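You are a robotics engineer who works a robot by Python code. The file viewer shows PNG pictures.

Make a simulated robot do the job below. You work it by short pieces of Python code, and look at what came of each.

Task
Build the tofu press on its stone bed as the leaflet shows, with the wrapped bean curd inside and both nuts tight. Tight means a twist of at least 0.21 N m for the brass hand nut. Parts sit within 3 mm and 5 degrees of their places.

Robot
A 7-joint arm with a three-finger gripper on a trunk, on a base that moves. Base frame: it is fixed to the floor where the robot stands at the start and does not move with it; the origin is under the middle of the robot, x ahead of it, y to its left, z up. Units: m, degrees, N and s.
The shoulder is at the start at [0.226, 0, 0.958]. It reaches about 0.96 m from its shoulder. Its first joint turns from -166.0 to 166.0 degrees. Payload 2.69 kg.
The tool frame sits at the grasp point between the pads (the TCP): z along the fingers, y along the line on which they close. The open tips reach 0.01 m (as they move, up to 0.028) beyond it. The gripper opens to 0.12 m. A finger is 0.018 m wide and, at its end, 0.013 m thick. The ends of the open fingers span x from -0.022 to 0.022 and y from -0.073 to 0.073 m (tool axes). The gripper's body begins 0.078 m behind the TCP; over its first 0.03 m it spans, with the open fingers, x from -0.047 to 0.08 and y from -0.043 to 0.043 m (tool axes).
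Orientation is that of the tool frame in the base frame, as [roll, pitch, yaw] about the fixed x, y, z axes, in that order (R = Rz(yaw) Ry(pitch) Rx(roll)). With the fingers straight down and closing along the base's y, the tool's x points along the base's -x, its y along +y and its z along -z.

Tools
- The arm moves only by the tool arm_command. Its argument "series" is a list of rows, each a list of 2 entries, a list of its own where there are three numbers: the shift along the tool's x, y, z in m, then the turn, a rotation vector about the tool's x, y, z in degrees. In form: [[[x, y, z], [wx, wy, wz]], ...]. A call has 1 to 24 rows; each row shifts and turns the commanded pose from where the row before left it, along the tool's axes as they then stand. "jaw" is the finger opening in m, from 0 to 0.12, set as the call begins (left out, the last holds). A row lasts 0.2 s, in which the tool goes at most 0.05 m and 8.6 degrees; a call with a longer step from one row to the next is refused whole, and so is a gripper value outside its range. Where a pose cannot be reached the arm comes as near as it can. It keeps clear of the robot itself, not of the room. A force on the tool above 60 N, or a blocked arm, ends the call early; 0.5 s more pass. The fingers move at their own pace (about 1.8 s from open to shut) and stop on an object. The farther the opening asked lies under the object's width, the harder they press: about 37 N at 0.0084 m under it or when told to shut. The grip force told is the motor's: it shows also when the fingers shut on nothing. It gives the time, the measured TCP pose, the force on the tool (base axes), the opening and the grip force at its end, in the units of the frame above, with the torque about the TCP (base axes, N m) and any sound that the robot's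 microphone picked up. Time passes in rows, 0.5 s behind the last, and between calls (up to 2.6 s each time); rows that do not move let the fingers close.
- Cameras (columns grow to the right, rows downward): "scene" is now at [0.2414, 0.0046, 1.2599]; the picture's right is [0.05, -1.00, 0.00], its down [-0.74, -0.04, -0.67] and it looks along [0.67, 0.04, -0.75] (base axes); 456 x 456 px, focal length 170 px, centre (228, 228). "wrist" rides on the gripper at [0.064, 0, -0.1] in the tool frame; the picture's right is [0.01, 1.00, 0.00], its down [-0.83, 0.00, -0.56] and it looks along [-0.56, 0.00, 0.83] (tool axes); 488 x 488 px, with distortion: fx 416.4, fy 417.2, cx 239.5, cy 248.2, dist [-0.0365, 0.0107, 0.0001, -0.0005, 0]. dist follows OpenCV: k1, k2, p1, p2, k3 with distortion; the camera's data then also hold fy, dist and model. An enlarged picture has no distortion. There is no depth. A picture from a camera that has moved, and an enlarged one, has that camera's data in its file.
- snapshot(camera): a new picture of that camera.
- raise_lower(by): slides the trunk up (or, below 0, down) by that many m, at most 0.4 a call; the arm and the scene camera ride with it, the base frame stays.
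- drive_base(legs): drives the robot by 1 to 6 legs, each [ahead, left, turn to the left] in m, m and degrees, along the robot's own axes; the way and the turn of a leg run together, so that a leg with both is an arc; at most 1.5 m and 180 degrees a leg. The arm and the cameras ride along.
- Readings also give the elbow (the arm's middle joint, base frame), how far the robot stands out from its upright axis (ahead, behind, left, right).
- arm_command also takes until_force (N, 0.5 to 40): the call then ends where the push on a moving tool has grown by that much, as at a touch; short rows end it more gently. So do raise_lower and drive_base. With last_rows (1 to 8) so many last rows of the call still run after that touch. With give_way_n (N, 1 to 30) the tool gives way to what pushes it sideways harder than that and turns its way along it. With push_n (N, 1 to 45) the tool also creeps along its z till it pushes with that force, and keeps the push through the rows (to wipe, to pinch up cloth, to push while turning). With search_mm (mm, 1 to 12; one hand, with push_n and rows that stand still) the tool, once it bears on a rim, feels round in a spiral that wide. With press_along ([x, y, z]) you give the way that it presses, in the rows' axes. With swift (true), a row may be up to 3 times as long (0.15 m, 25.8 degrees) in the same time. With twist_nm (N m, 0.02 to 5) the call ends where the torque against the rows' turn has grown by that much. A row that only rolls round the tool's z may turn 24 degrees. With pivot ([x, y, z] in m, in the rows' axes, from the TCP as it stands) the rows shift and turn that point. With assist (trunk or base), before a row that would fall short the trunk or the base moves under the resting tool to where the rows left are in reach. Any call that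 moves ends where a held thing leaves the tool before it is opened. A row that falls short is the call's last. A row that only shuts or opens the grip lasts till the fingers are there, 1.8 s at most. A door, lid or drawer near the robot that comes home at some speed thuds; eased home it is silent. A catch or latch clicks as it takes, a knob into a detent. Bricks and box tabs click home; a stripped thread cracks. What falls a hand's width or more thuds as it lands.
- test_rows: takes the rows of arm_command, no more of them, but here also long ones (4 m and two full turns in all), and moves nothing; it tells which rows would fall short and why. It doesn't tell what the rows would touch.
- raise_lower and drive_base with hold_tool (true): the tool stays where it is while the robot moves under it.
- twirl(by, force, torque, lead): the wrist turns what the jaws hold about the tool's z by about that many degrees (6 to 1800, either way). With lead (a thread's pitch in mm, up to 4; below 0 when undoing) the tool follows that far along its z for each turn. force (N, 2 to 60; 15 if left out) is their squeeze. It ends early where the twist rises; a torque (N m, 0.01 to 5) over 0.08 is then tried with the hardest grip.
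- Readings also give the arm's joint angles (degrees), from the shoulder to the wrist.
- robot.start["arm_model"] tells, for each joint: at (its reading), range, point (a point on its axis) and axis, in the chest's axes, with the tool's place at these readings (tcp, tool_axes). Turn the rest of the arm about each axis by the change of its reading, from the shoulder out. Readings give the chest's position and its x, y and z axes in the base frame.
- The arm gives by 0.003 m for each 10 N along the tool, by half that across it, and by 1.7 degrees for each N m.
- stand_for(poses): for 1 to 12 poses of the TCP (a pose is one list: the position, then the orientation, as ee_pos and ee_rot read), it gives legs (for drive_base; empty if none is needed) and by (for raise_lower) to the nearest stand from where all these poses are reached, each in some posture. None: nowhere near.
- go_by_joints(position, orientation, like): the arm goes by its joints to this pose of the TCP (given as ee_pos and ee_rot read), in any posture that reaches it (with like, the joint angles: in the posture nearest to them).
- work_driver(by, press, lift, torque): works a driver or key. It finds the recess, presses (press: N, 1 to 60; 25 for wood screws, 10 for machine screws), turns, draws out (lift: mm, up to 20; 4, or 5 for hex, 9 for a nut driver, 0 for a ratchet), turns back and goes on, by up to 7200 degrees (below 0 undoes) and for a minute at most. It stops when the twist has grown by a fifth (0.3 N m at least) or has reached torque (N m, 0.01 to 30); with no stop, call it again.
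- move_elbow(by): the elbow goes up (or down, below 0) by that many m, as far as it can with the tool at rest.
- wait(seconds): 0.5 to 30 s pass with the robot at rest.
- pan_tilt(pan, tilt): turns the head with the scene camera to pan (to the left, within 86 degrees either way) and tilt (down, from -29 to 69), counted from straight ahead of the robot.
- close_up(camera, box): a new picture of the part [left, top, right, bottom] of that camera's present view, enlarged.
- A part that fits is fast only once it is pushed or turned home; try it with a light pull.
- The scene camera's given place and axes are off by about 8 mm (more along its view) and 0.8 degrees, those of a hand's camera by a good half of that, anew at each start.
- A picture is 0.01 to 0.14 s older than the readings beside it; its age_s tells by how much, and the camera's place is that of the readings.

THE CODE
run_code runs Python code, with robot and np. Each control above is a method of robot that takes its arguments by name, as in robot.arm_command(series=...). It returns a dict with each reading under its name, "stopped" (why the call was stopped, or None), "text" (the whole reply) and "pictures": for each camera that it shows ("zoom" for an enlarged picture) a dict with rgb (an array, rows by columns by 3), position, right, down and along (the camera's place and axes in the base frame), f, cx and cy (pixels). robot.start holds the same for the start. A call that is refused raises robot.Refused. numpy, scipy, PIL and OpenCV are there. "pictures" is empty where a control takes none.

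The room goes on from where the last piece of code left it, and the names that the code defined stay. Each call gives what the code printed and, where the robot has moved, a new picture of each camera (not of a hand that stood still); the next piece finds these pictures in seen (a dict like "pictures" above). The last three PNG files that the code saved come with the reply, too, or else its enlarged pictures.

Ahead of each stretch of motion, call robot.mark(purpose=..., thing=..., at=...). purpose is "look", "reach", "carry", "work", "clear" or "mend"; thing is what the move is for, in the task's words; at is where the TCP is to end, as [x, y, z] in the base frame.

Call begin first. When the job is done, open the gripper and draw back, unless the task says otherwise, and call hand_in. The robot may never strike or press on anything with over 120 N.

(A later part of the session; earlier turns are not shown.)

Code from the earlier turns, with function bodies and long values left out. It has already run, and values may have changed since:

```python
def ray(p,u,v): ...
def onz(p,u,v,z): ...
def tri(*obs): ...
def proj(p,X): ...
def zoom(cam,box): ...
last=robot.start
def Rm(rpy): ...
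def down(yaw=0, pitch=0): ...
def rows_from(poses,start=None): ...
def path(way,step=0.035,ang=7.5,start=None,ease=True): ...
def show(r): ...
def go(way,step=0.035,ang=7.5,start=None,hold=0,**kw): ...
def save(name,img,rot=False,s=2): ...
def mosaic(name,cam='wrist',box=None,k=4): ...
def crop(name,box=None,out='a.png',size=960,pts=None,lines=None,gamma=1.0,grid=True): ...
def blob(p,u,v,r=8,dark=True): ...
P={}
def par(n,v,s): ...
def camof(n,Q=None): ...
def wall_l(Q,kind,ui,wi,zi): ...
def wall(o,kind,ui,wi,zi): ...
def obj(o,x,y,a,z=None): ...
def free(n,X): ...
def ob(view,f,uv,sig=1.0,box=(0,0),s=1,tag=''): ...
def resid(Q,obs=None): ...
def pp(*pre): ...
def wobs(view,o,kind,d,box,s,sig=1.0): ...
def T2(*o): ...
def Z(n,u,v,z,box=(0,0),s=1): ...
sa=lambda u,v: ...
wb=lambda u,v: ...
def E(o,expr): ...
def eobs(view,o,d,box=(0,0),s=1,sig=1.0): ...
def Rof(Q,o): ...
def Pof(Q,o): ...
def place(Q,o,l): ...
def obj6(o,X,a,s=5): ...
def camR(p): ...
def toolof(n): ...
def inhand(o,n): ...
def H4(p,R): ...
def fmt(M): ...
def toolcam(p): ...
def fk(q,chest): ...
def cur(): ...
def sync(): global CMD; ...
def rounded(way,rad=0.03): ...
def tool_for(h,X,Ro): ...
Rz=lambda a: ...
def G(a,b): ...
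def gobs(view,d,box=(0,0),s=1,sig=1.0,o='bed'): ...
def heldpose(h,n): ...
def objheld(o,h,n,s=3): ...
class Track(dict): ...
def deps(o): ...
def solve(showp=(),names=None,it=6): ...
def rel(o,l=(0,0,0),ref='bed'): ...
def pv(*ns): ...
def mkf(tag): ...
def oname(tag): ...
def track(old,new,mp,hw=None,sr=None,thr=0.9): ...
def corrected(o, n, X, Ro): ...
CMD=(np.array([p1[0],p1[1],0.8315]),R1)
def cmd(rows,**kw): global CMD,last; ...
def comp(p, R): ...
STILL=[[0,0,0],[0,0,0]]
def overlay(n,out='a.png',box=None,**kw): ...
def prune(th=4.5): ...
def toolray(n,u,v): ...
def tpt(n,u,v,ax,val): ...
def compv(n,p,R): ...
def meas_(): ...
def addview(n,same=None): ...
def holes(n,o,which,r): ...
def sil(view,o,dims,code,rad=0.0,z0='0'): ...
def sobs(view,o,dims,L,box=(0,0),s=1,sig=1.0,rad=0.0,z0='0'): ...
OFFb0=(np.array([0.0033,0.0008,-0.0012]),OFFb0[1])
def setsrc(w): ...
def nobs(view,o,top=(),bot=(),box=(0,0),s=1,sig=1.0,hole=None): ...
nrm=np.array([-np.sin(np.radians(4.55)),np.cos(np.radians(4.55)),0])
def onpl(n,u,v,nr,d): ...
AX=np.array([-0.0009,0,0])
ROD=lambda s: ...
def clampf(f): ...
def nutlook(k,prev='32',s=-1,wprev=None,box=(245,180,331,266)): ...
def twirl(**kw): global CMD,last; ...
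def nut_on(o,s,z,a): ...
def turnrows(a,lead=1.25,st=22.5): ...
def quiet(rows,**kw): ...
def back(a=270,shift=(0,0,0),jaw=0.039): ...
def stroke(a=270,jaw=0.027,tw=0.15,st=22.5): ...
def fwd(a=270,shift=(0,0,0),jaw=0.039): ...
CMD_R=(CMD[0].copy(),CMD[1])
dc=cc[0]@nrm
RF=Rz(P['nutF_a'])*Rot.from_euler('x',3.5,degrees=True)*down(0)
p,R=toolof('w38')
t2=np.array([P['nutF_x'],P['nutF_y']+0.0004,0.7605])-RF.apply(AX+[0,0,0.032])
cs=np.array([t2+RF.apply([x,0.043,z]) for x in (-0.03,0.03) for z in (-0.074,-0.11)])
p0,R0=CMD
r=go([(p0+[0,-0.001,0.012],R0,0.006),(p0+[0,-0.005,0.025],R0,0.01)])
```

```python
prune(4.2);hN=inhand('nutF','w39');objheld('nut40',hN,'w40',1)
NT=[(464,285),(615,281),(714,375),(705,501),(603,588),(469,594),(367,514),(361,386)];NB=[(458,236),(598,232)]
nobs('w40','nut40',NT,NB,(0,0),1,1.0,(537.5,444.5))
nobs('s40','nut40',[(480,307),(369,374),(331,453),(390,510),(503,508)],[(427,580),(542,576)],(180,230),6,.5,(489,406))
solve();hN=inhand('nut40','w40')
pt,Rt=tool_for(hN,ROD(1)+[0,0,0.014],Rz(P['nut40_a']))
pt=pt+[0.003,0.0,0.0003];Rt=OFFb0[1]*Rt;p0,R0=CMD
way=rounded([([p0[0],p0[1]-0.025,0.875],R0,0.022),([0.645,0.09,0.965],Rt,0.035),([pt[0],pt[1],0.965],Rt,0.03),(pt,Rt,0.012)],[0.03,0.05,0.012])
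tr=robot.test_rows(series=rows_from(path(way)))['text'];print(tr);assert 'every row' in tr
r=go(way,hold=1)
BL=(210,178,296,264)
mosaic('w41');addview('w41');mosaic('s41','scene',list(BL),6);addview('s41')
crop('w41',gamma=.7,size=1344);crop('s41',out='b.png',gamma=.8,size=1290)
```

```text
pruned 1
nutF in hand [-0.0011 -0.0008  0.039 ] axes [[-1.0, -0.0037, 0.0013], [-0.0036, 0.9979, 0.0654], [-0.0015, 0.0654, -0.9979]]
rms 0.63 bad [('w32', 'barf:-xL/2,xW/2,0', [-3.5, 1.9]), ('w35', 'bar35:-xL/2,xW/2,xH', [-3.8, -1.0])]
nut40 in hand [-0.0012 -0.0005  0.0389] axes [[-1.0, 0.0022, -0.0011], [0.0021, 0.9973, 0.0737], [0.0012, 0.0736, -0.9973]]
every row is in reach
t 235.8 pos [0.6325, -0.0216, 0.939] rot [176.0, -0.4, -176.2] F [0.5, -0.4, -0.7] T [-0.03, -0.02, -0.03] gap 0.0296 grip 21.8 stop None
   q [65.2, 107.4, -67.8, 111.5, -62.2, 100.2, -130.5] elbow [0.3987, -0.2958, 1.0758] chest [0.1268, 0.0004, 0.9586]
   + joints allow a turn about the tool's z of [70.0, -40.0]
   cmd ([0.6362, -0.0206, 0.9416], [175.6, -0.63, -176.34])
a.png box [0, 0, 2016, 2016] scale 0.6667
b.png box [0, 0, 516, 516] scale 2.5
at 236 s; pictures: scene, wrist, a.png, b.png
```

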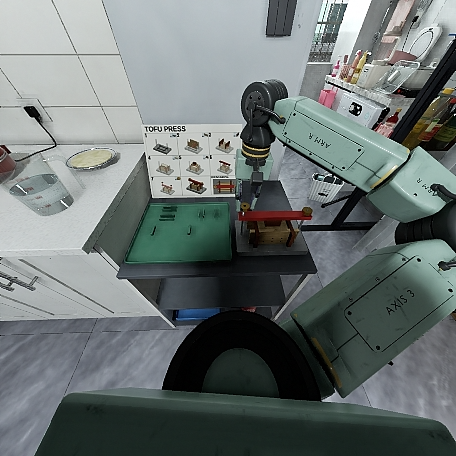

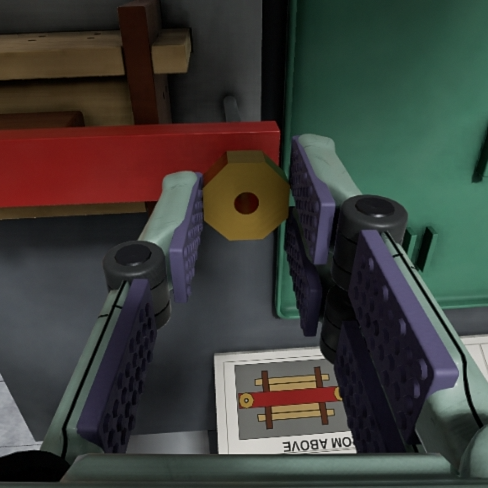

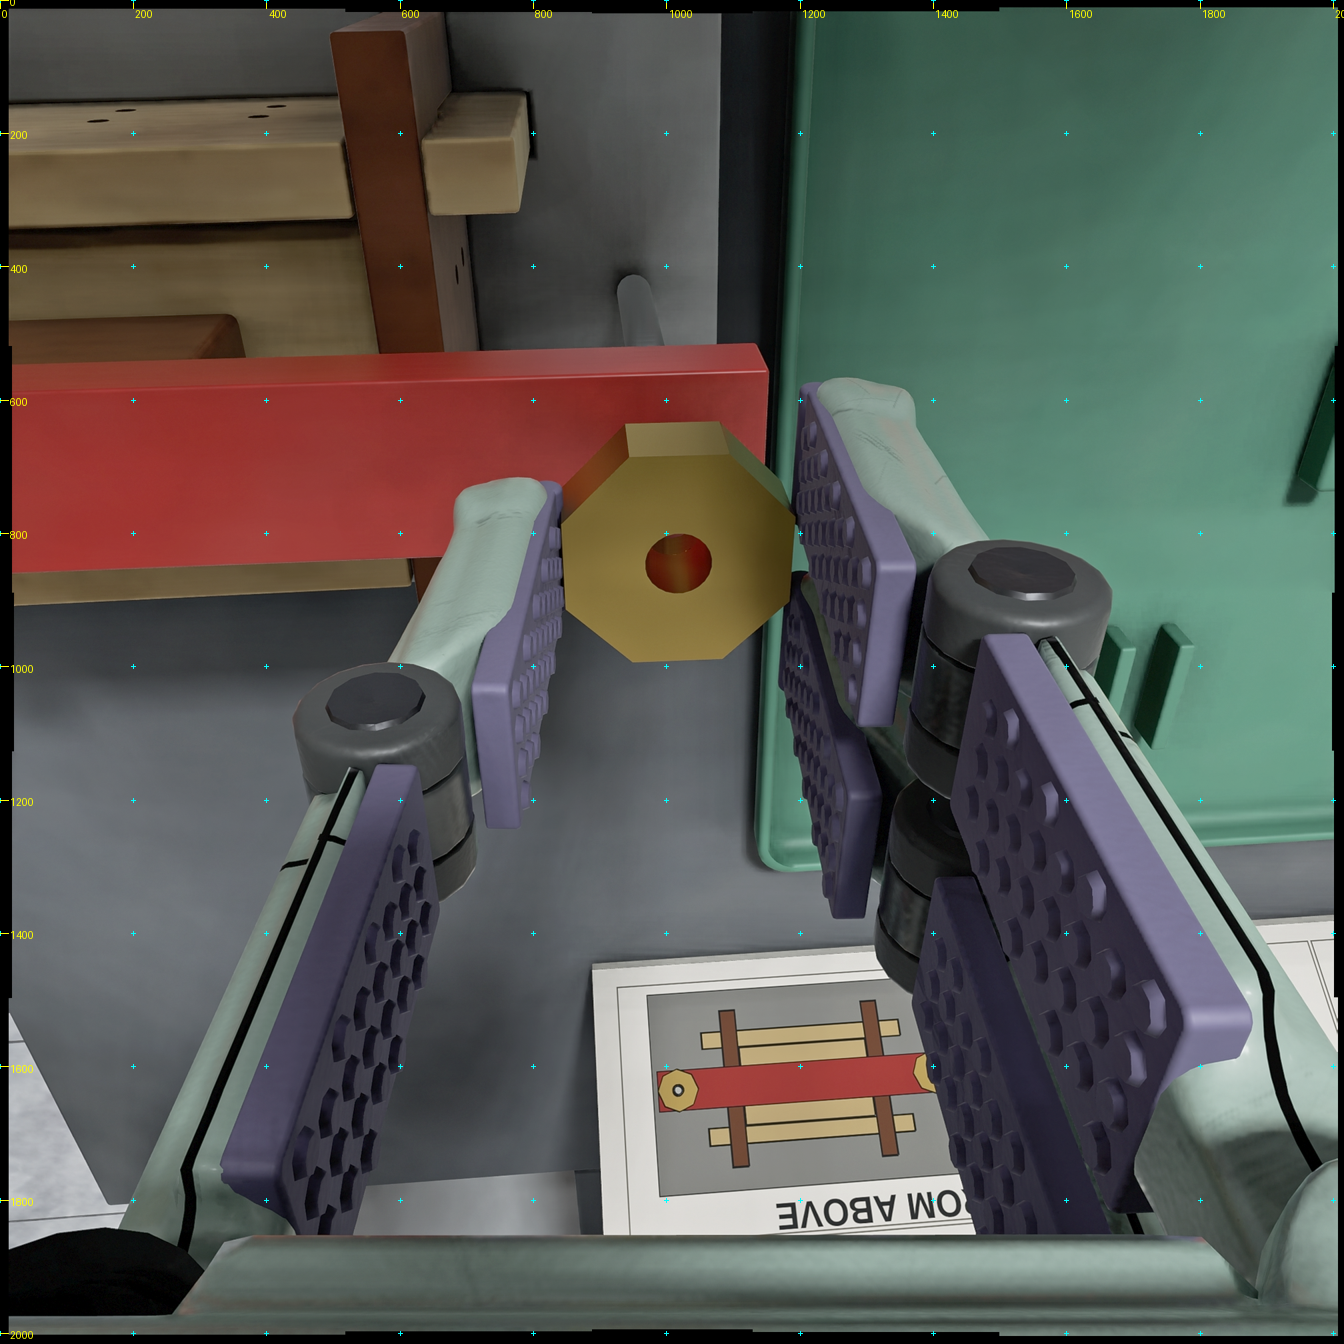

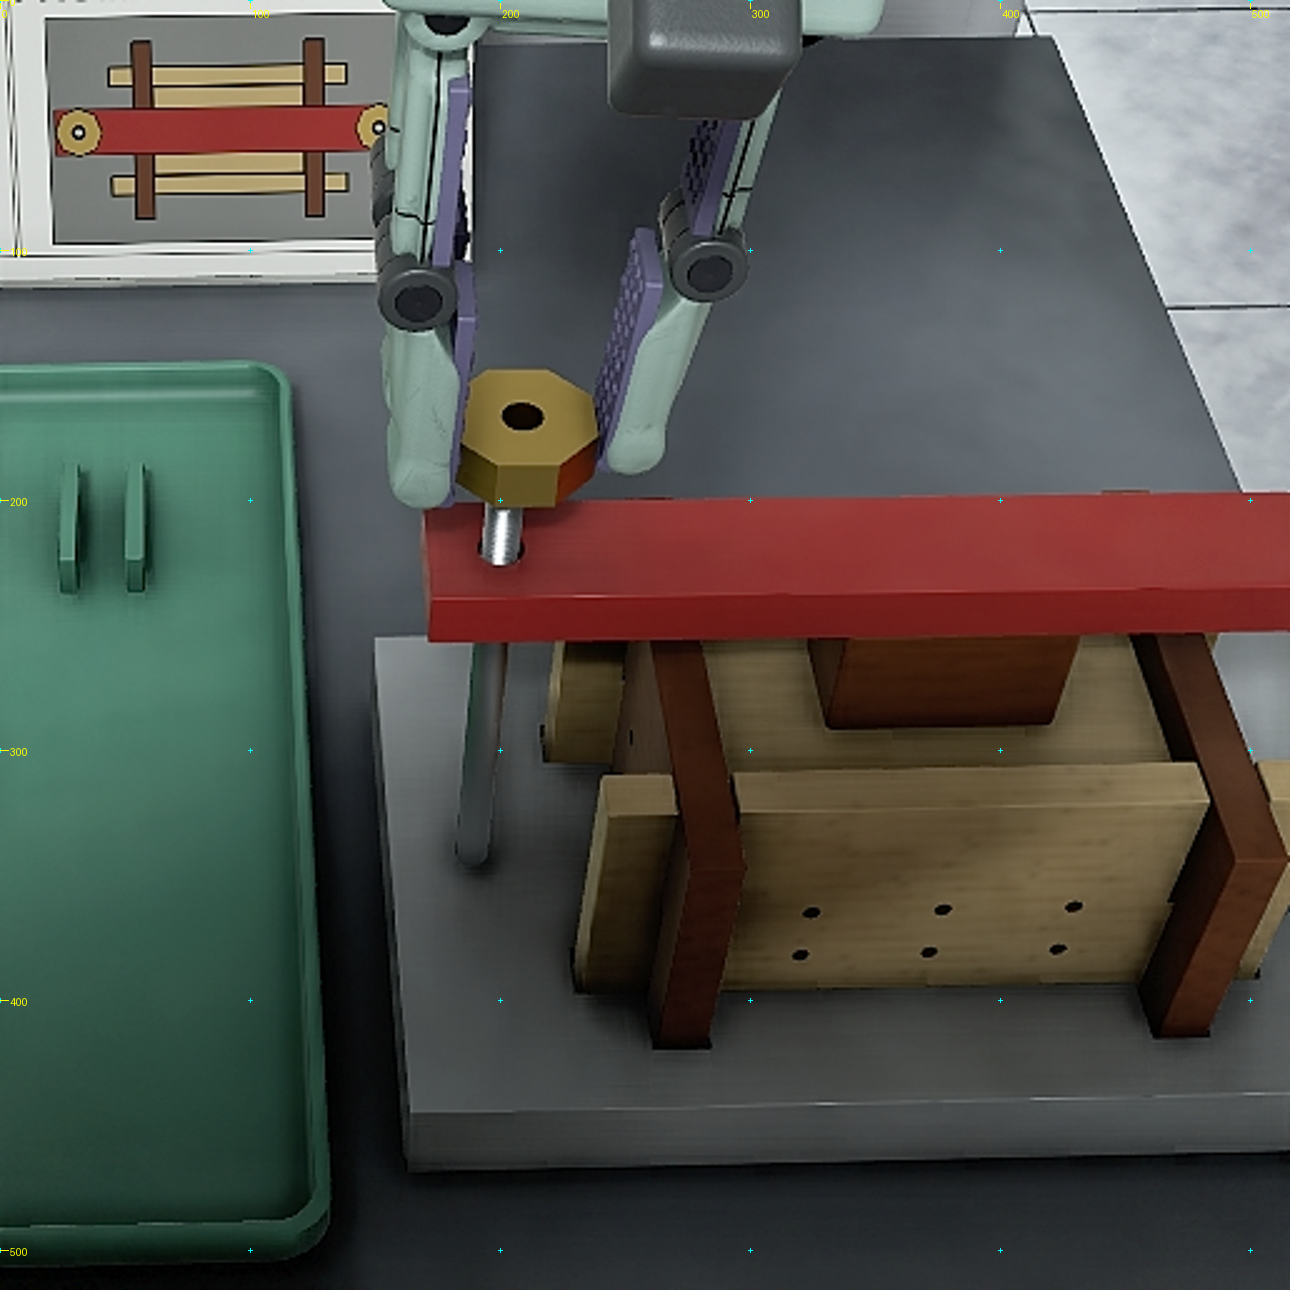

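```python
objheld('nut41',hN,'w41',0.3)
nobs('w41','nut41',[(630,457),(730,454),(796,517),(790,601),(722,659),(633,663),(565,609),(561,524)],[(625,424),(719,421)],(0,0),2/3,1.2,(678.5,563))
nobs('s41','nut41',[(486,370),(545,370),(591,396),(599,436),(557,465),(497,465)],[(494,507),(554,507)],(0,0),2.5,.6,(522.5,416))
wobs('w41','Bg','l',{(3,1,2):(516,136),(3,-1,2):(519,212),(2,1,2):(422,139),(2,-1,2):(430,216),(1,1,2):(343,141),(1,-1,2):(354,218)},(0,0),2/3,1.5)
wobs('w41','Cf','e',{(-3,-1,2):(330,32),(-3,1,2):(403,30)},(0,0),2/3,1.5);wobs('w41','Af','l',{(1,-1,2):(413,585)},(0,0),2/3,1.5)
eobs('w41','Bg',[('0,T/2,h1',(125.5,110.5)),('hu,T/2,h1',(276,106.5)),('0,T/2,h2',(98,121)),('hu,T/2,h2',(258.5,116.5))],s=2/3,sig=1.5)
eobs('w41','bed',[('rS,0,0',(634,291)),('(bL/2,0,0),(bL/2,.05,0)',(721,15)),('(bL/2,0,0),(bL/2,.05,0)',(716.5,340)),('(rS,0,0),(rS,0,.1)',(644.5,342))],s=2/3,sig=1.5)
eobs('w41','bar36',[('xL/2,xW/2,xH',(769,370)),('xL/2,xW/2,0',(756,343)),('(0,xW/2,xH),(.05,xW/2,xH)',(15,393)),('(0,-xW/2,xH),(.05,-xW/2,xH)',(15,573)),('(0,-xW/2,xH),(.05,-xW/2,xH)',(440,556))],s=2/3,sig=1.5)
eobs('s41','bar36',{'xL/2,xW/2,xH':(432,599),'xL/2,xW/2,0':(429,643)},s=2.5,sig=.6)
eobs('s41','bed',[('(rS,0,0),(rS,0,.1)',(502,520))],s=2.5,sig=.6)
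track('s15','s41',{'bed':'bed','Af':'Af','Bg':'Bg','Df':'Df'});solve();prune();solve()
hN=inhand('nut41','w41');d,rv=rel('nut41',(P['rS'],0,P['rH']));pv('w41')
```

```text
tracked s15 s41 13 of 31
rms 0.63 bad [('w32', 'barf:-xL/2,xW/2,0', [-3.5, 1.9]), ('w35', 'bar35:-xL/2,xW/2,xH', [-3.8, -1.0])]
pruned 0
rms 0.63 bad [('w32', 'barf:-xL/2,xW/2,0', [-3.5, 1.9]), ('w35', 'bar35:-xL/2,xW/2,xH', [-3.8, -1.0])]
nut41 in hand [-0.0012 -0.0005  0.039 ] axes [[-1.0, 0.0015, 0.0], [0.0015, 0.9973, 0.0739], [0.0001, 0.0739, -0.9973]]
nut41 rel mm [-1.9   1.86 12.36] deg [ -0.22   0.29 -90.92]
w41 [-0.37, -0.34, 0.36] [-0.05, 0.03, 0.01] ([0.6317, -0.0225, 0.9397], [175.98, -0.3, -176.26])
at 236 s; pictures: none, as the robot has not moved
```

```python
def nutlook(k,prev,s=1,box=BL,sg=0.3):
    w,sn,o='w%d'%k,'s%d'%k,'nut%d'%k
    mosaic(w);addview(w);mosaic(sn,'scene',list(box),6);addview(sn)
    objheld(o,hN,w,sg);mp={'bed':'bed','Af':'Af','Bg':'Bg','Df':'Df','Cf':'Cf','bar36':'bar36','nut'+prev:o}
    track('w'+prev,w,mp);track('s'+prev,sn,mp,thr=.85);solve();prune();solve()
    inhand(o,w);pv(w);return rel(o,(s*P['rS'],0,P['rH']))
p1,R1=corrected('nut41','w41',ROD(1)+[0,0,0.0075],Rz(P['nut41_a']))
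r=go([(p1,R1)],step=0.003,hold=1)
d,rv=nutlook(42,'41')
crop('w42',[300,0,1300,1100],gamma=.7,size=1100);crop('s42',[140,120,280,260],out='b.png',gamma=.8,size=980)
```

```text
t 236.7 pos [0.6337, -0.0209, 0.9355] rot [176.1, 0.2, -176.2] F [0.2, -0.5, -0.9] T [0.0, -0.01, 0.03] gap 0.0296 grip 21.7 stop None
   q [65.0, 107.1, -68.1, 112.0, -63.0, 99.6, -130.2] elbow [0.3969, -0.2976, 1.0791] chest [0.1267, 0.0004, 0.9587]
   + joints allow a turn about the tool's z of [80.0, -40.0]
   cmd ([0.6377, -0.0187, 0.9367], [175.38, -0.34, -176.34])
tracked w41 w42 23 of 27
tracked s41 s42 24 of 24
rms 0.64 bad [('w32', 'barf:-xL/2,xW/2,0', [-3.5, 1.9]), ('w35', 'bar35:-xL/2,xW/2,xH', [-3.8, -1.0]), ('s42', 'nut42:-0.92388*nR,0.38268*nR,0', [-7.0, 2.0])]
pruned 1
rms 0.63 bad [('w32', 'barf:-xL/2,xW/2,0', [-3.4, 1.9]), ('w35', 'bar35:-xL/2,xW/2,xH', [-3.8, -1.0])]
nut42 in hand [-0.0012 -0.0005  0.0389] axes [[-1.0, 0.0011, 0.0007], [0.0011, 0.9972, 0.0745], [-0.0007, 0.0745, -0.9972]]
w42 [-0.06, 0.14, 0.16] [-0.03, 0.02, 0.06] ([0.6334, -0.0205, 0.9358], [176.06, 0.25, -176.25])
nut42 rel mm [-0.09 -0.37  8.45] deg [ -0.33  -0.21 -90.93]
a.png box [300, 0, 1300, 1100] scale 1.0
b.png box [140, 120, 280, 260] scale 7.0
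at 237 s; pictures: scene, wrist, a.png, b.png
```

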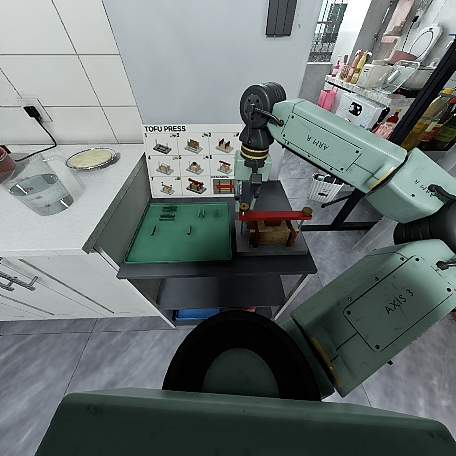

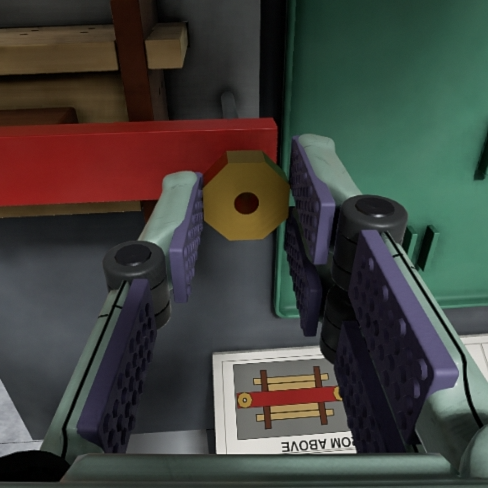

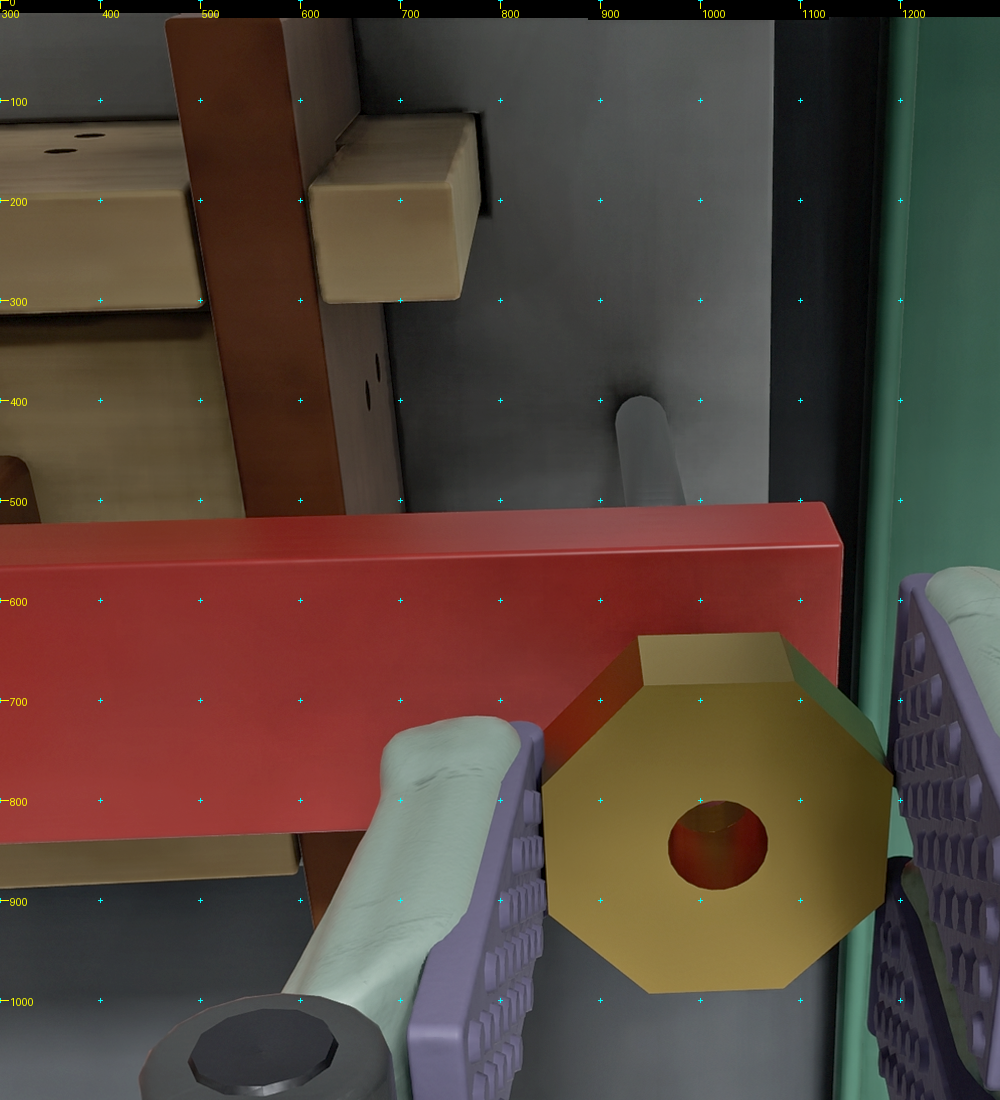

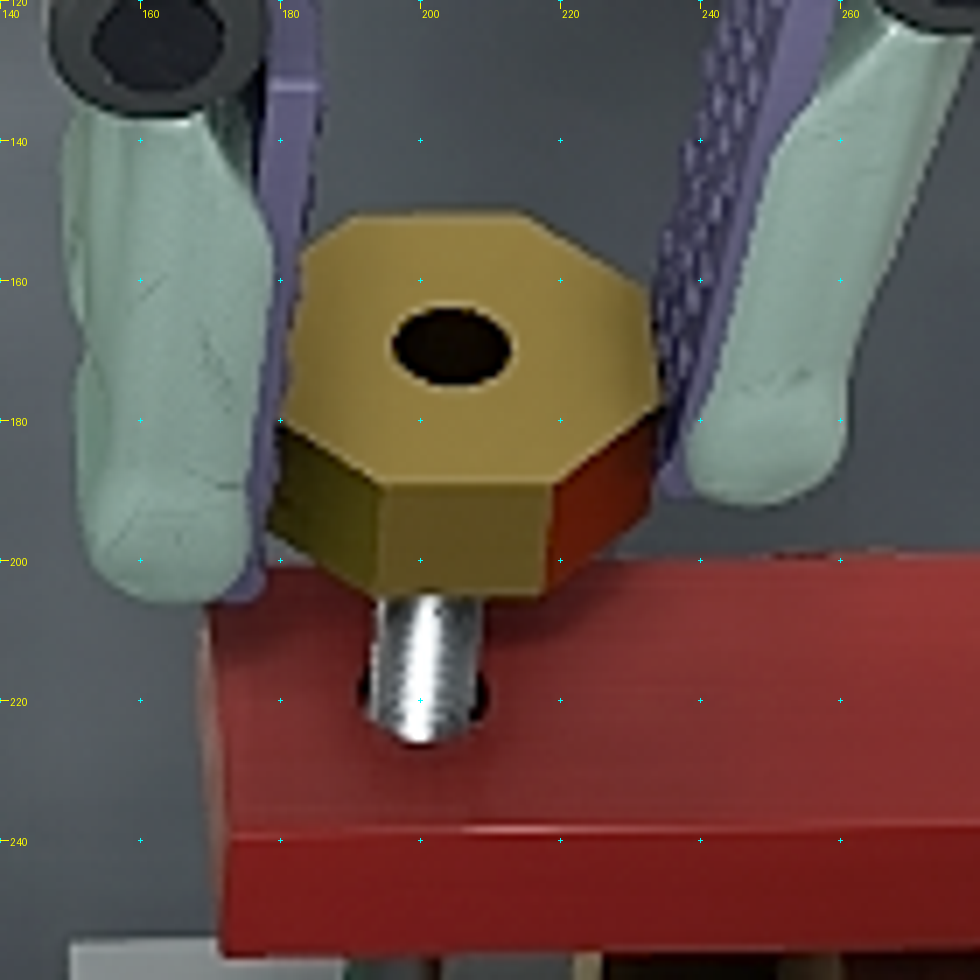

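```python
p1,R1=corrected('nut42','w42',ROD(1)+[-0.0001,0,0.0065],Rz(P['nut42_a']))
r=go([(p1,R1,0.0015),(p1-[0,0,0.004],R1,0.0012),(p1-[0,0,0.011],R1,0.002),(p1-[0,0,0.0138],R1,0.001)],until_force=4,hold=1)
d,rv=nutlook(43,'42',sg=1)
crop('w43',[300,0,1300,1100],gamma=.7,size=1100);crop('s43',[140,120,280,260],out='b.png',gamma=.8,size=980)
```

```text
t 238.6 pos [0.6334, -0.0197, 0.9307] rot [175.6, 0.2, -176.2] F [0.0, -0.8, -0.7] T [-0.04, 0.03, 0.0] gap 0.0296 grip 21.3 stop stopped in row 7: the force on the tool changed by as much as was asked; the commanded pose now lies on the row's line, as far along as the tool got
   q [65.2, 106.4, -68.4, 112.4, -63.3, 99.1, -130.2] elbow [0.4005, -0.2947, 1.0747] chest [0.1267, 0.0003, 0.9587]
   + joints allow a turn about the tool's z of [80.0, -40.0]
   + stopped in row 7 the force on the tool changed by as much as was asked; the commanded pose now lies on the row's line, as far along as the tool got
   cmd ([0.6374, -0.0188, 0.9318], [175.05, -0.55, -176.34])
tracked w42 w43 22 of 23
tracked s42 s43 22 of 23
rms 0.63 bad [('w32', 'barf:-xL/2,xW/2,0', [-3.4, 2.0]), ('w35', 'bar35:-xL/2,xW/2,xH', [-3.8, -1.0])]
pruned 0
rms 0.63 bad [('w32', 'barf:-xL/2,xW/2,0', [-3.4, 2.0]), ('w35', 'bar35:-xL/2,xW/2,xH', [-3.8, -1.0])]
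nut43 in hand [-0.0012 -0.0005  0.039 ] axes [[-1.0, 0.0007, -0.0021], [0.0006, 0.9972, 0.0743], [0.0021, 0.0743, -0.9972]]
w43 [-0.69, -0.06, 0.74] [-0.1, 0.01, -0.0] ([0.6333, -0.0204, 0.9308], [175.58, 0.26, -176.27])
nut43 rel mm [ 0.33 -0.31  3.43] deg [  0.16  -0.38 -90.99]
a.png box [300, 0, 1300, 1100] scale 1.0
b.png box [140, 120, 280, 260] scale 7.0
at 239 s; pictures: scene, wrist, a.png, b.png
```

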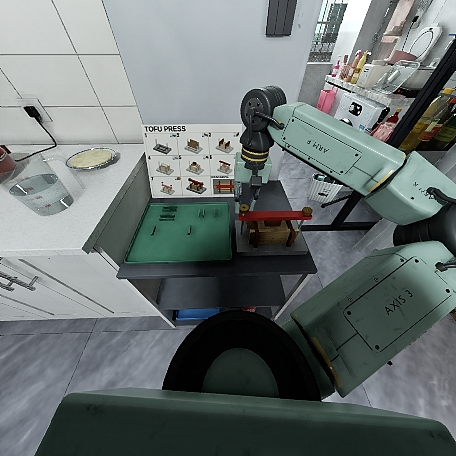

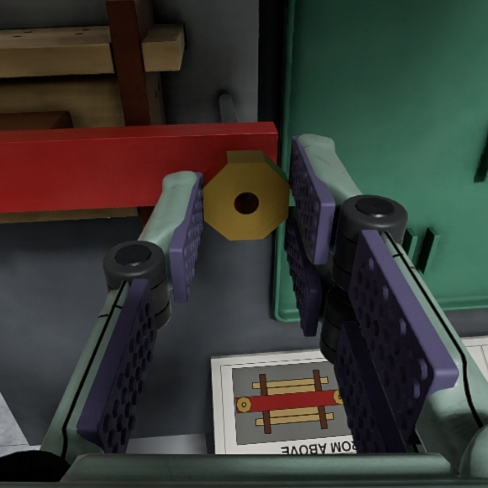

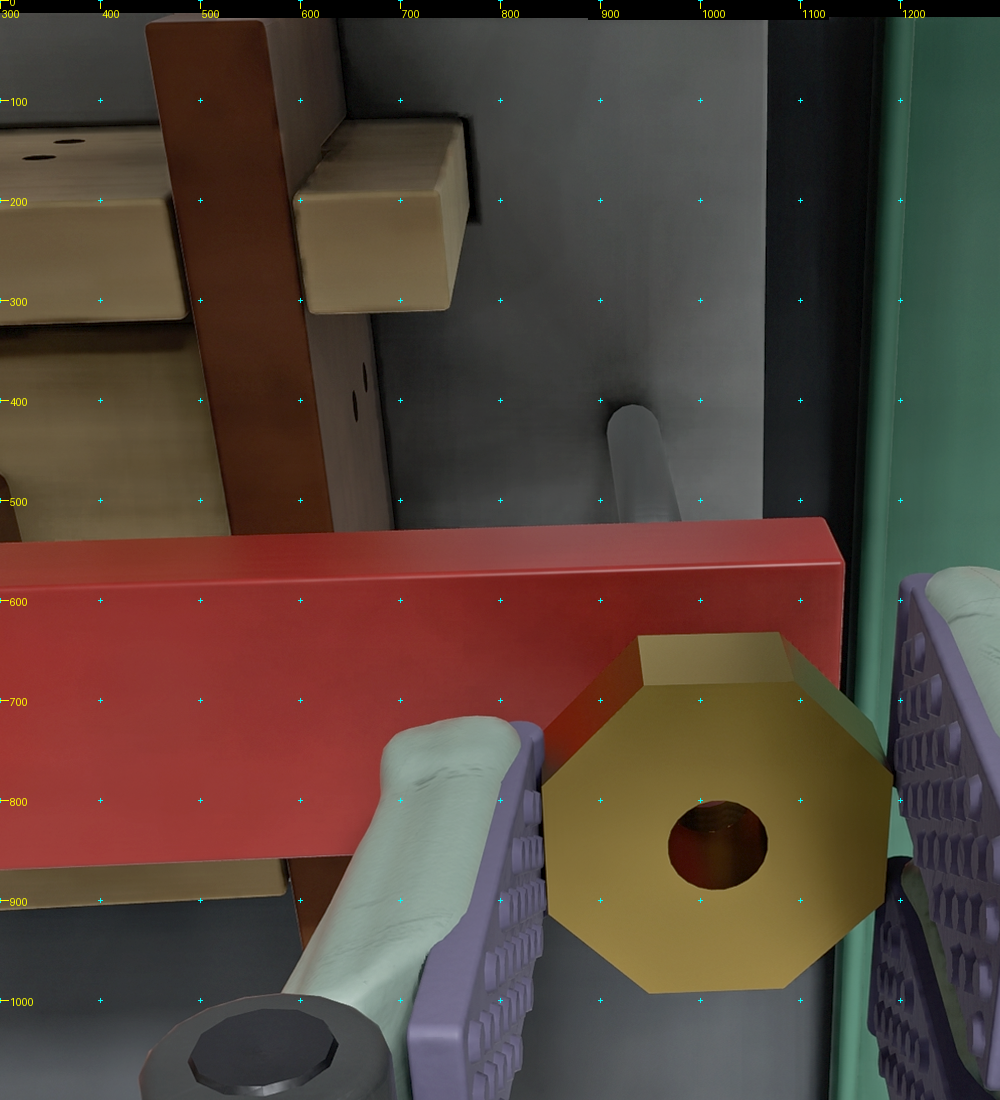

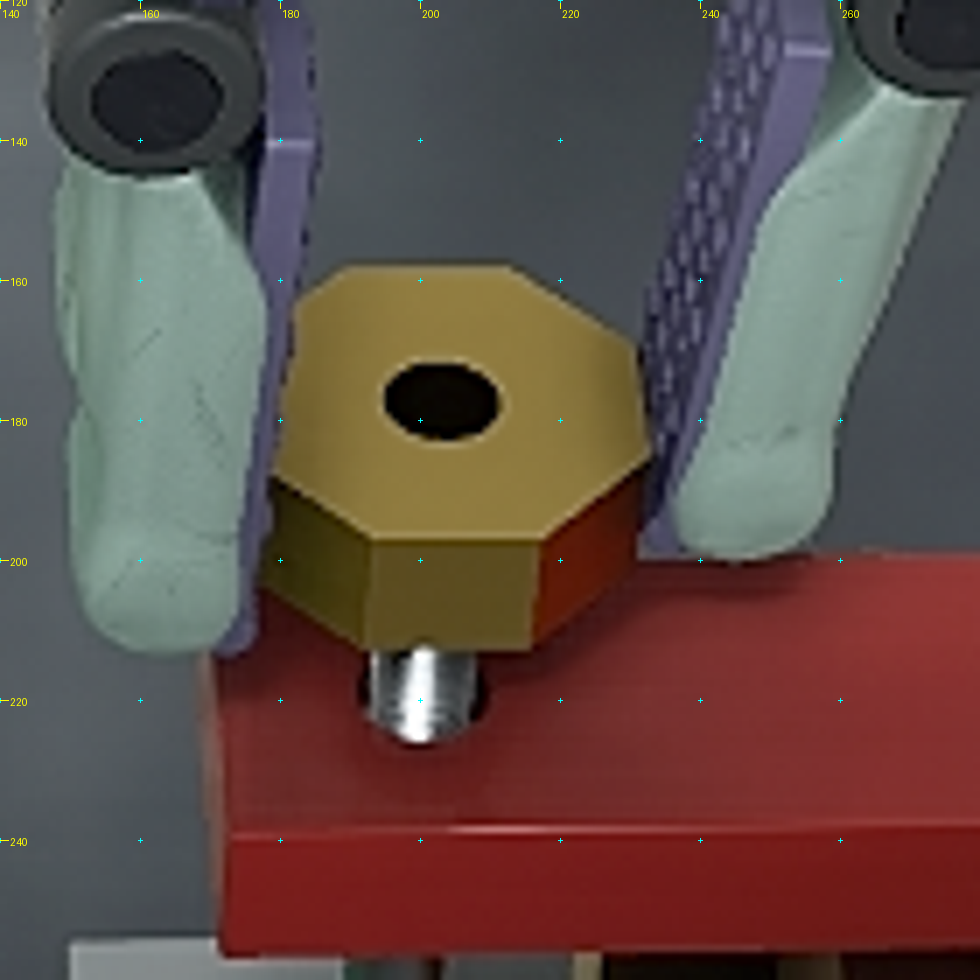

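```python
print(CMD[0],CMD[1].as_euler('xyz',degrees=True))
print(last['text'])
print(ROD(1),ROD(-1))
print({k:v for k,v in P.items() if k.startswith('nut4')})
```

```text
[ 0.63737808 -0.01878769  0.93179584] [ 175.04878338   -0.54743457 -176.33999063]
clock: 238.6
ee_pos: [0.6334, -0.0197, 0.9307]
ee_rot: [175.6, 0.2, -176.2]
force: [0.0, -0.8, -0.7]
wrist_torque: [-0.04, 0.03, 0.0]
finger_gap: 0.0296
grip_force: 21.3
joint angles: [65.2, 106.4, -68.4, 112.4, -63.3, 99.1, -130.2]
elbow: [0.4005, -0.2947, 1.0747]
joints allow a turn about the tool's z of: [80.0, -40.0]
trunk travel left (down, up): [-0.535, 0.078]
robot x, y, heading: [-0.0018, -0.0025, -0.0]
stands out: [0.685, 0.306, 0.306, 0.366]
chest position: [0.1267, 0.0003, 0.9587]
chest axes: [[1.0, 0.0, -0.0001], [0.0, 1.0, 0.0001], [0.0001, -0.0001, 1.0]]
head pan, tilt: [3.1, 48.2]
stopped in row 7: the force on the tool changed by as much as was asked; the commanded pose now lies on the row's line, as far along as the tool got
[ 0.63418059 -0.01819011  0.88847352] [ 0.65108729 -0.22152453  0.88847352]
{'nut40_x': 0.673798940872208, 'nut40_y': 0.35591785827723776, 'nut40_a': 3.35253830197118, 'nut40_z': 0.7781091164303346, 'nut40_ru': -0.8196840907646478, 'nut40_rw': -0.09210370991084899, 'nut41_x': 0.6324481228734228, 'nut41_y': -0.020213352834534584, 'nut41_a': 3.8302391232249042, 'nut41_z': 0.9008868125716195, 'nut41_ru': -0.2205155461678875, 'nut41_rw': 0.2910407934805624, 'nut42_x': 0.6345598898958755, 'nut42_y': -0.0182389437398019, 'nut42_a': 3.8164769108527765, 'nut42_z': 0.8969426361711905, 'nut42_ru': -0.3309344311068639, 'nut42_rw': -0.2097613848011611, 'nut43_x': 0.6344597705321282, 'nut43_y': -0.017840261072960637, 'nut43_a': 3.763902706136325, 'nut43_z': 0.8919064955702581, 'nut43_ru': 0.1609617569915123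, 'nut43_rw': -0.38378301495542777}
at 239 s; pictures: none, as the robot has not moved
```

```python
print(BL)
a=robot.close_up(camera='scene',box=list(BL))['pictures']['zoom']['rgb']
b=robot.snapshot(camera='wrist')['pictures']['wrist']['rgb']
from PIL import Image
Image.fromarray(a).resize((900,900)).save('a.png');Image.fromarray(b).resize((900,900)).save('b.png')
```

```text
(210, 178, 296, 264)
at 239 s; pictures: a.png, b.png
```

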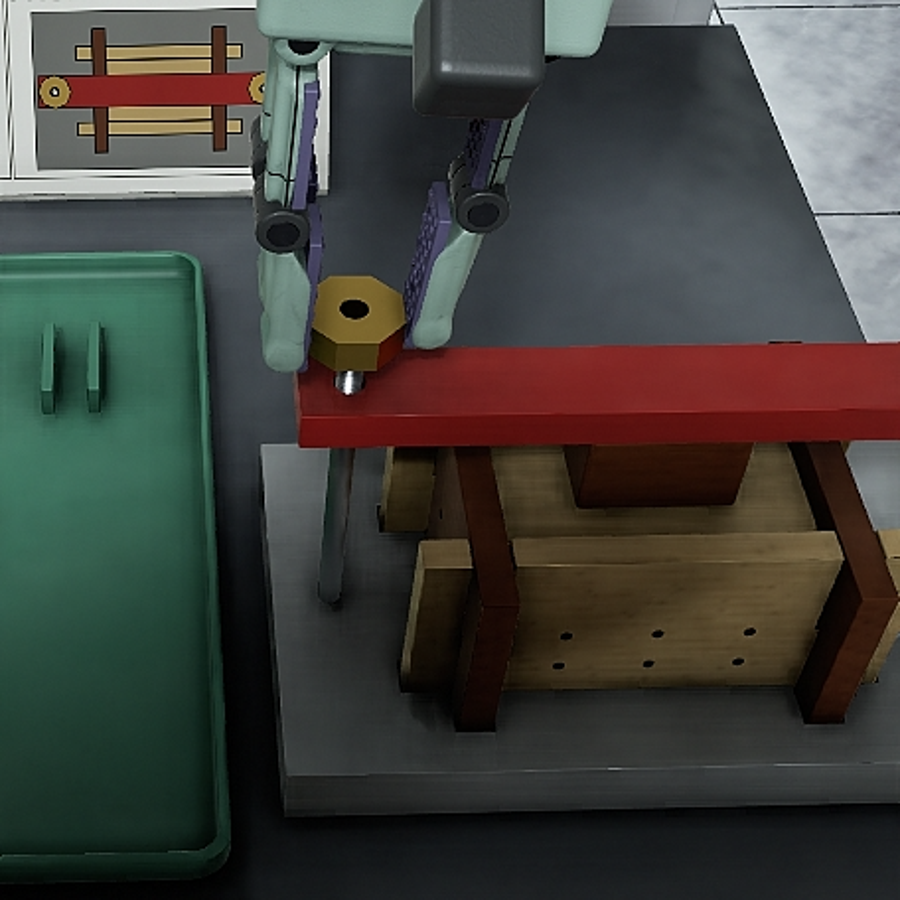

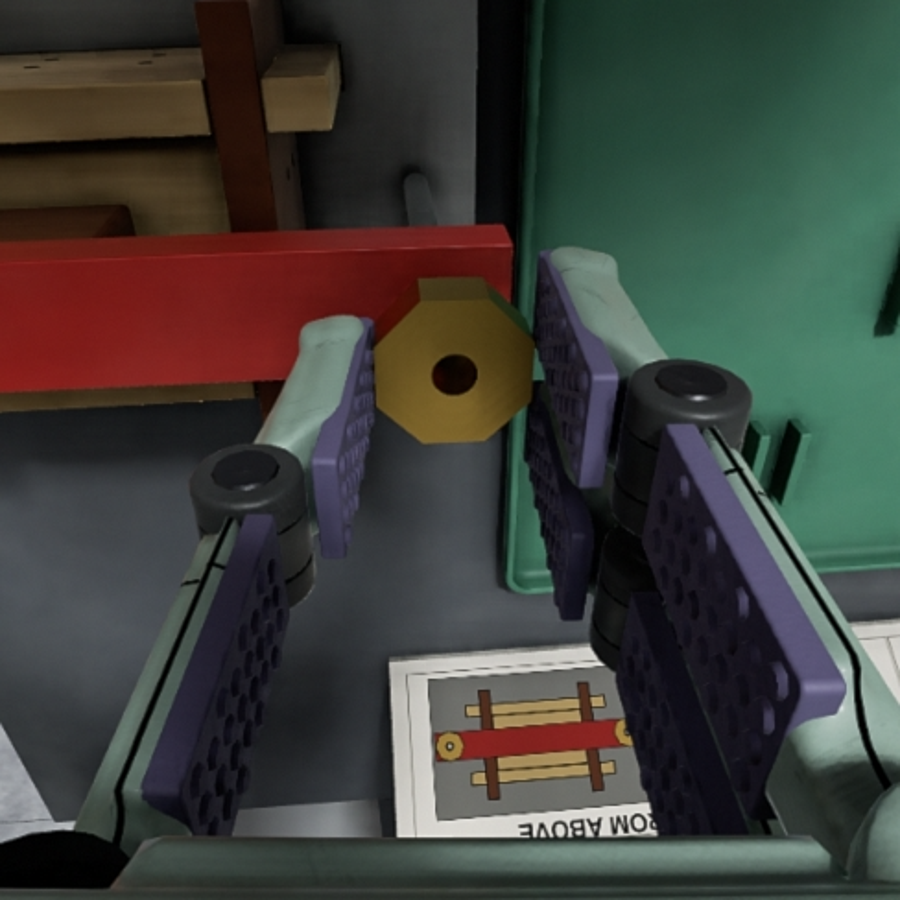

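```python
A=P['nut43_a']
p1,R1=corrected('nut43','w43',ROD(1)+[0,0,0.0034],Rz(A))
p2,R2=corrected('nut43','w43',ROD(1)+[0,0,-0.0075],Rz(A))
print(p1,R1.as_euler('xyz',degrees=True),p2)
robot.mark(purpose='carry',thing='second brass hand nut',at=[float(x) for x in p2-[0.003,0,0.001]])
r=go([(p1,R1,0.0003),(p2,R2,0.001)],until_force=5,hold=1)
print(nutlook(44,'43'))
```

```text
[ 0.6373511  -0.01901124  0.93177652] [ 175.20992256   -0.93110495 -176.33626351] [ 0.63719127 -0.0189209   0.92087807]
t 241.5 pos [0.6341, -0.0194, 0.9206] rot [175.7, -0.2, -176.3] F [0.0, -0.6, 3.2] T [-0.07, 0.02, -0.03] gap 0.0301 grip 22.1 stop None
   q [65.1, 105.8, -69.4, 112.9, -64.0, 98.8, -130.1] elbow [0.403, -0.2975, 1.0683] chest [0.1266, 0.0004, 0.9588]
   + joints allow a turn about the tool's z of [80.0, -40.0]
   cmd ([0.6372, -0.0189, 0.9209], [175.21, -0.93, -176.34])
tracked w43 w44 22 of 22
tracked s43 s44 22 of 22
rms 0.66 bad [('w32', 'barf:-xL/2,xW/2,0', [-3.5, 2.0]), ('w35', 'bar35:-xL/2,xW/2,xH', [-3.8, -1.0]), ('s44', 'bar36:xL/2,xW/2,xH', [-0.0, -9.5])]
pruned 1
rms 0.64 bad [('w32', 'barf:-xL/2,xW/2,0', [-3.4, 2.0]), ('w35', 'bar35:-xL/2,xW/2,xH', [-3.8, -1.0])]
nut44 in hand [-0.0011 -0.0006  0.0391] axes [[-1.0, 0.0009, -0.0003], [0.0008, 0.9972, 0.0752], [0.0004, 0.0752, -0.9972]]
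w44 [-0.88, 0.15, 0.04] [-0.05, -0.03, 0.03] ([0.6334, -0.0208, 0.9212], [175.75, -0.21, -176.34])
nut44 rel mm [-0.22 -0.03 -6.29] deg [-7.000e-02  1.900e-01 -9.104e+01]
(array([-2.16283430e-04, -2.95013178e-05, -6.28908676e-03]), array([-6.51842038e-02,  1.90955248e-01, -9.10406328e+01]))
at 242 s; pictures: scene, wrist, 1218_zoom.png, 1219_zoom.png, 1220_zoom.png
```

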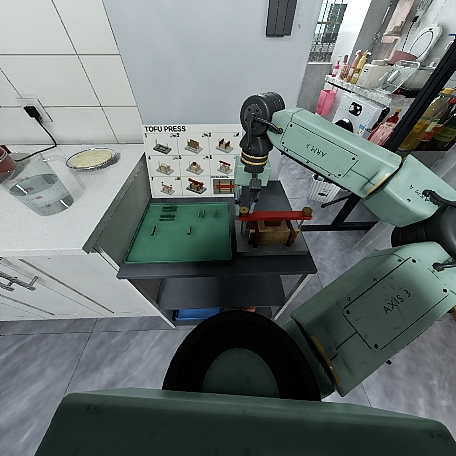

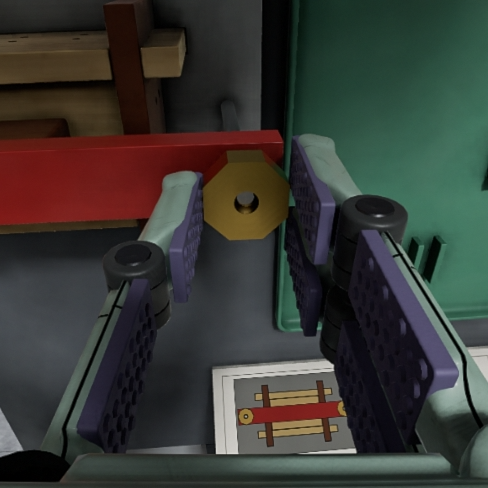

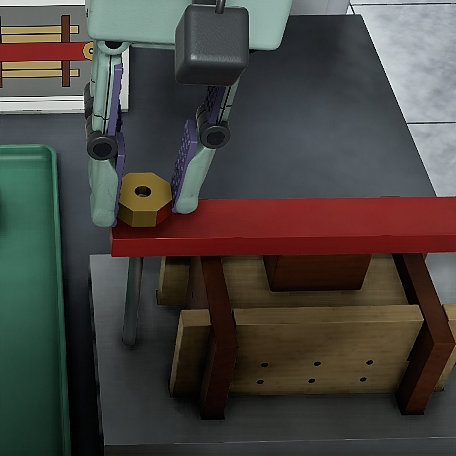

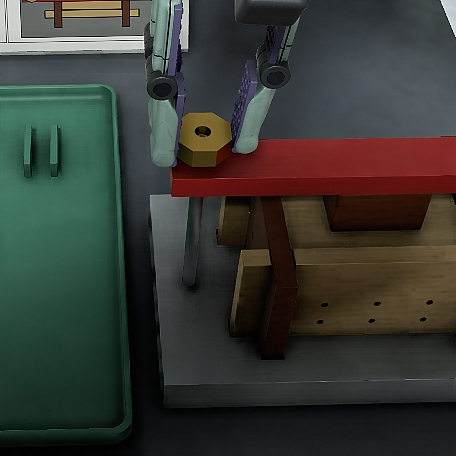

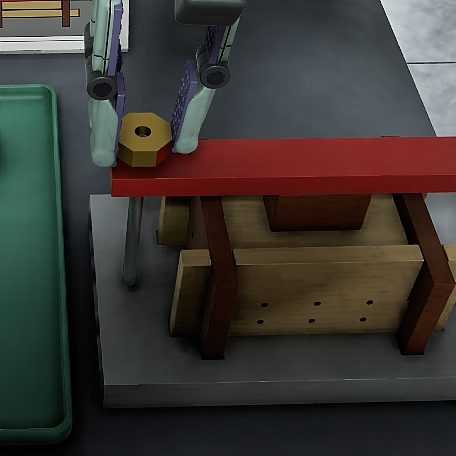

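```python
print([j['range'] for j in robot.start['arm_model']['joints']] if 'joints' in robot.start['arm_model'] else robot.start['arm_model'])
print('CMD_R',CMD_R[0]-ROD(-1),CMD_R[1].as_euler('xyz',degrees=True))
RD=down(P['nut44_a'])
pt=ROD(1)+[0,0,-0.0063+0.035]-RD.apply(AX)
pc,Rc=compv('w44',pt,RD);pc[2]+=0.0008
print(pt,pc,pc-ROD(1),Rc.as_euler('xyz',degrees=True))
robot.mark(purpose='work',thing='second brass hand nut',at=[float(x) for x in pt])
rows=[STILL]+rows_from(path([(pc,Rc)],0.003,2.0,None),None)+[STILL]
r=cmd(rows,jaw=0.039)
a=robot.close_up(camera='scene',box=list(BL))['pictures']['zoom']['rgb']
save('a.png',a)
```

```text
{'at': [20.18, 106.25, -43.11, 130.62, -44.49, 110.41, -53.75], 'range': [[-164.0, 164.0], [-66.0, 124.0], [-147.0, 147.0], [2.0, 147.0], [-164.0, 164.0], [-115.0, 115.0], [-172.0, 172.0]], 'point': [[0.1, 0.0, 0.1], [0.1, 0.0, 0.0], [0.1973, -0.0358, 0.0302], [0.426, -0.0941, 0.1254], [0.3874, 0.0005, 0.1893], [0.252, 0.1855, 0.275], [0.2519, 0.1856, 0.205]], 'axis': [[0.0, 0.0, -1.0], [-0.345, -0.9386, 0.0], [0.9011, -0.3312, 0.2798], [-0.4313, -0.6192, 0.6562], [-0.5532, 0.756, 0.3499], [-0.8071, -0.5904, -0.0005], [-0.0003, 0.0013, -1.0]], 'slides': [False, False, False, False, False, False, False], 'tcp': [0.2519, 0.1859, 0.0396], 'tool_axes': [[-1.0, 0.0011, 0.0004], [0.0011, 1.0, 0.0013], [-0.0003, 0.0013, -1.0]]}
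CMD_R [ 0.00264301 -0.00013631  0.02229252] [179.62332479  -0.57670247 162.18968801]
[ 0.63326456 -0.01824011  0.91718271] [ 0.63708095 -0.01638155  0.91765612] [0.00291828 0.00180028 0.02917341] [ 179.45613131   -0.71742715 -176.2896751 ]
t 243.1 pos [0.6342, -0.017, 0.9164] rot [179.7, -0.3, -176.4] F [-0.3, 0.0, -0.6] T [0.01, -0.01, 0.01] gap 0.039 grip 0.1 stop None
   q [63.6, 107.6, -70.8, 113.7, -65.4, 99.5, -128.4] elbow [0.4061, -0.2912, 1.0789] chest [0.1267, 0.0004, 0.9587]
   + joints allow a turn about the tool's z of [90.0, -50.0]
   cmd ([0.6371, -0.0164, 0.9177], [179.46, -0.72, -176.29])
at 243 s; pictures: scene, wrist, a.png
```

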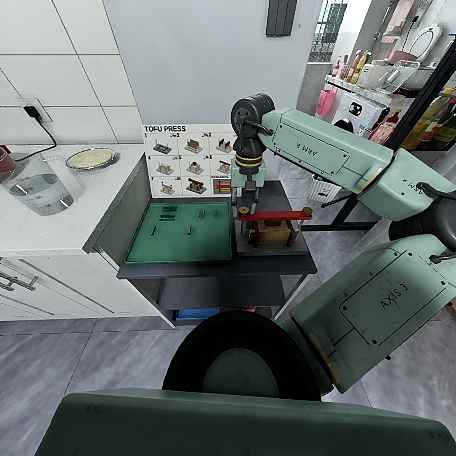

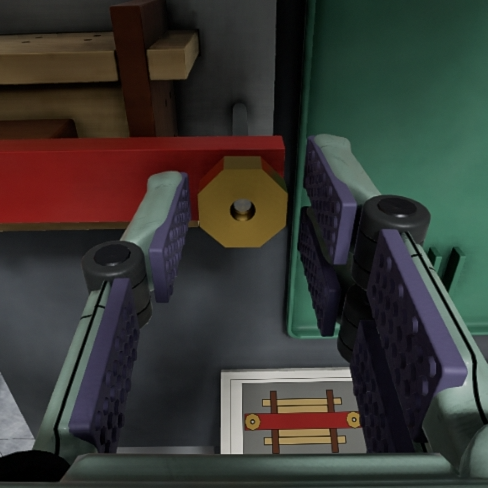

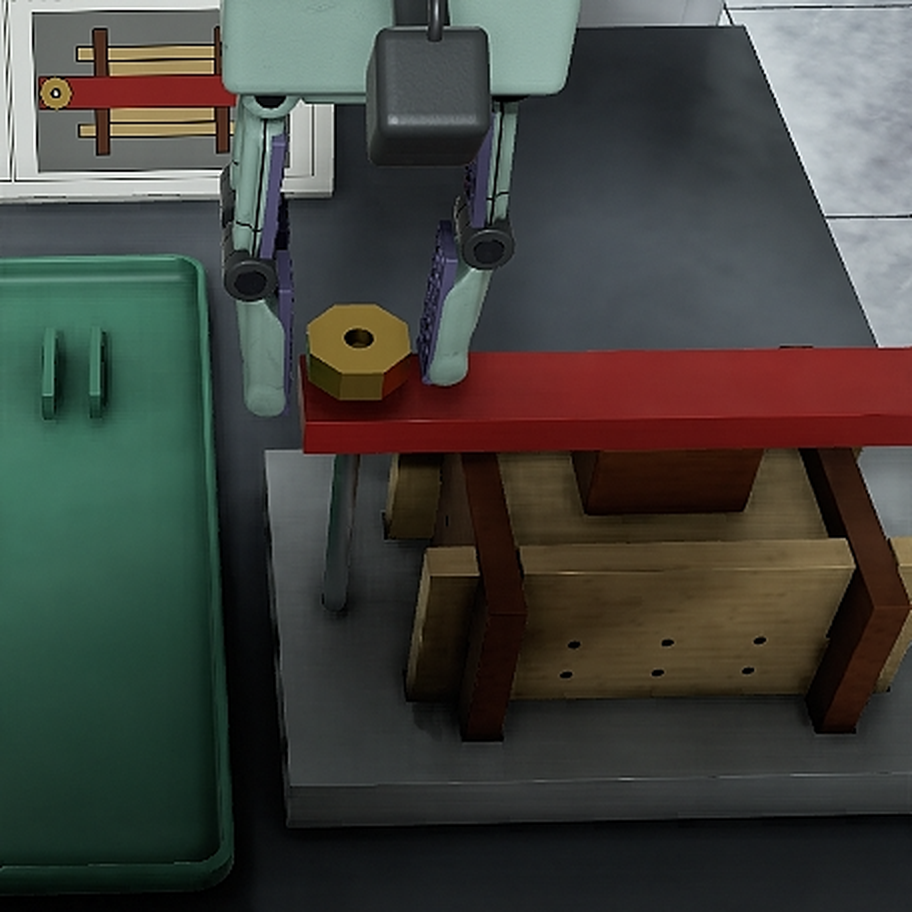

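```python
def freelook(k,prev,s,z,a,box=BL):
    w,sn,o='w%d'%k,'s%d'%k,'nut%d'%k
    mosaic(w);addview(w);mosaic(sn,'scene',list(box),6);addview(sn)
    nut_on(o,s,z,a);mp={'bed':'bed','Af':'Af','Bg':'Bg','Df':'Df','Cf':'Cf','nut'+prev:o}
    track('w'+prev,w,mp);track('s'+prev,sn,mp,thr=.85);solve();prune();solve()
    inhand(o,w);pv(w);return rel(o,(s*P['rS'],0,P['rH']))
print(freelook(45,'44',1,-0.0063,P['nut44_a']))
```

```text
tracked w44 w45 14 of 20
tracked s44 s45 19 of 20
rms 0.64 bad [('w32', 'barf:-xL/2,xW/2,0', [-3.4, 2.0]), ('w35', 'bar35:-xL/2,xW/2,xH', [-3.8, -1.0])]
pruned 0
rms 0.64 bad [('w32', 'barf:-xL/2,xW/2,0', [-3.4, 2.0]), ('w35', 'bar35:-xL/2,xW/2,xH', [-3.8, -1.0])]
nut45 in hand [-0.0017 -0.0011  0.0349] axes [[-1.0, 0.0063, -0.006], [0.0063, 1.0, 0.0065], [0.0061, 0.0065, -1.0]]
w45 [-0.1, -0.18, -0.2] [-0.02, 0.08, -0.01] ([0.6327, -0.0175, 0.9171], [179.63, -0.35, -176.33])
nut45 rel mm [-0.2  -0.09 -6.23] deg [  0.     0.   -90.72]
(array([-1.99045700e-04, -8.55199611e-05, -6.22727665e-03]), array([  0.        ,   0.        , -90.71928944]))
at 243 s; pictures: 1251_zoom.png, 1252_zoom.png, 1253_zoom.png
```

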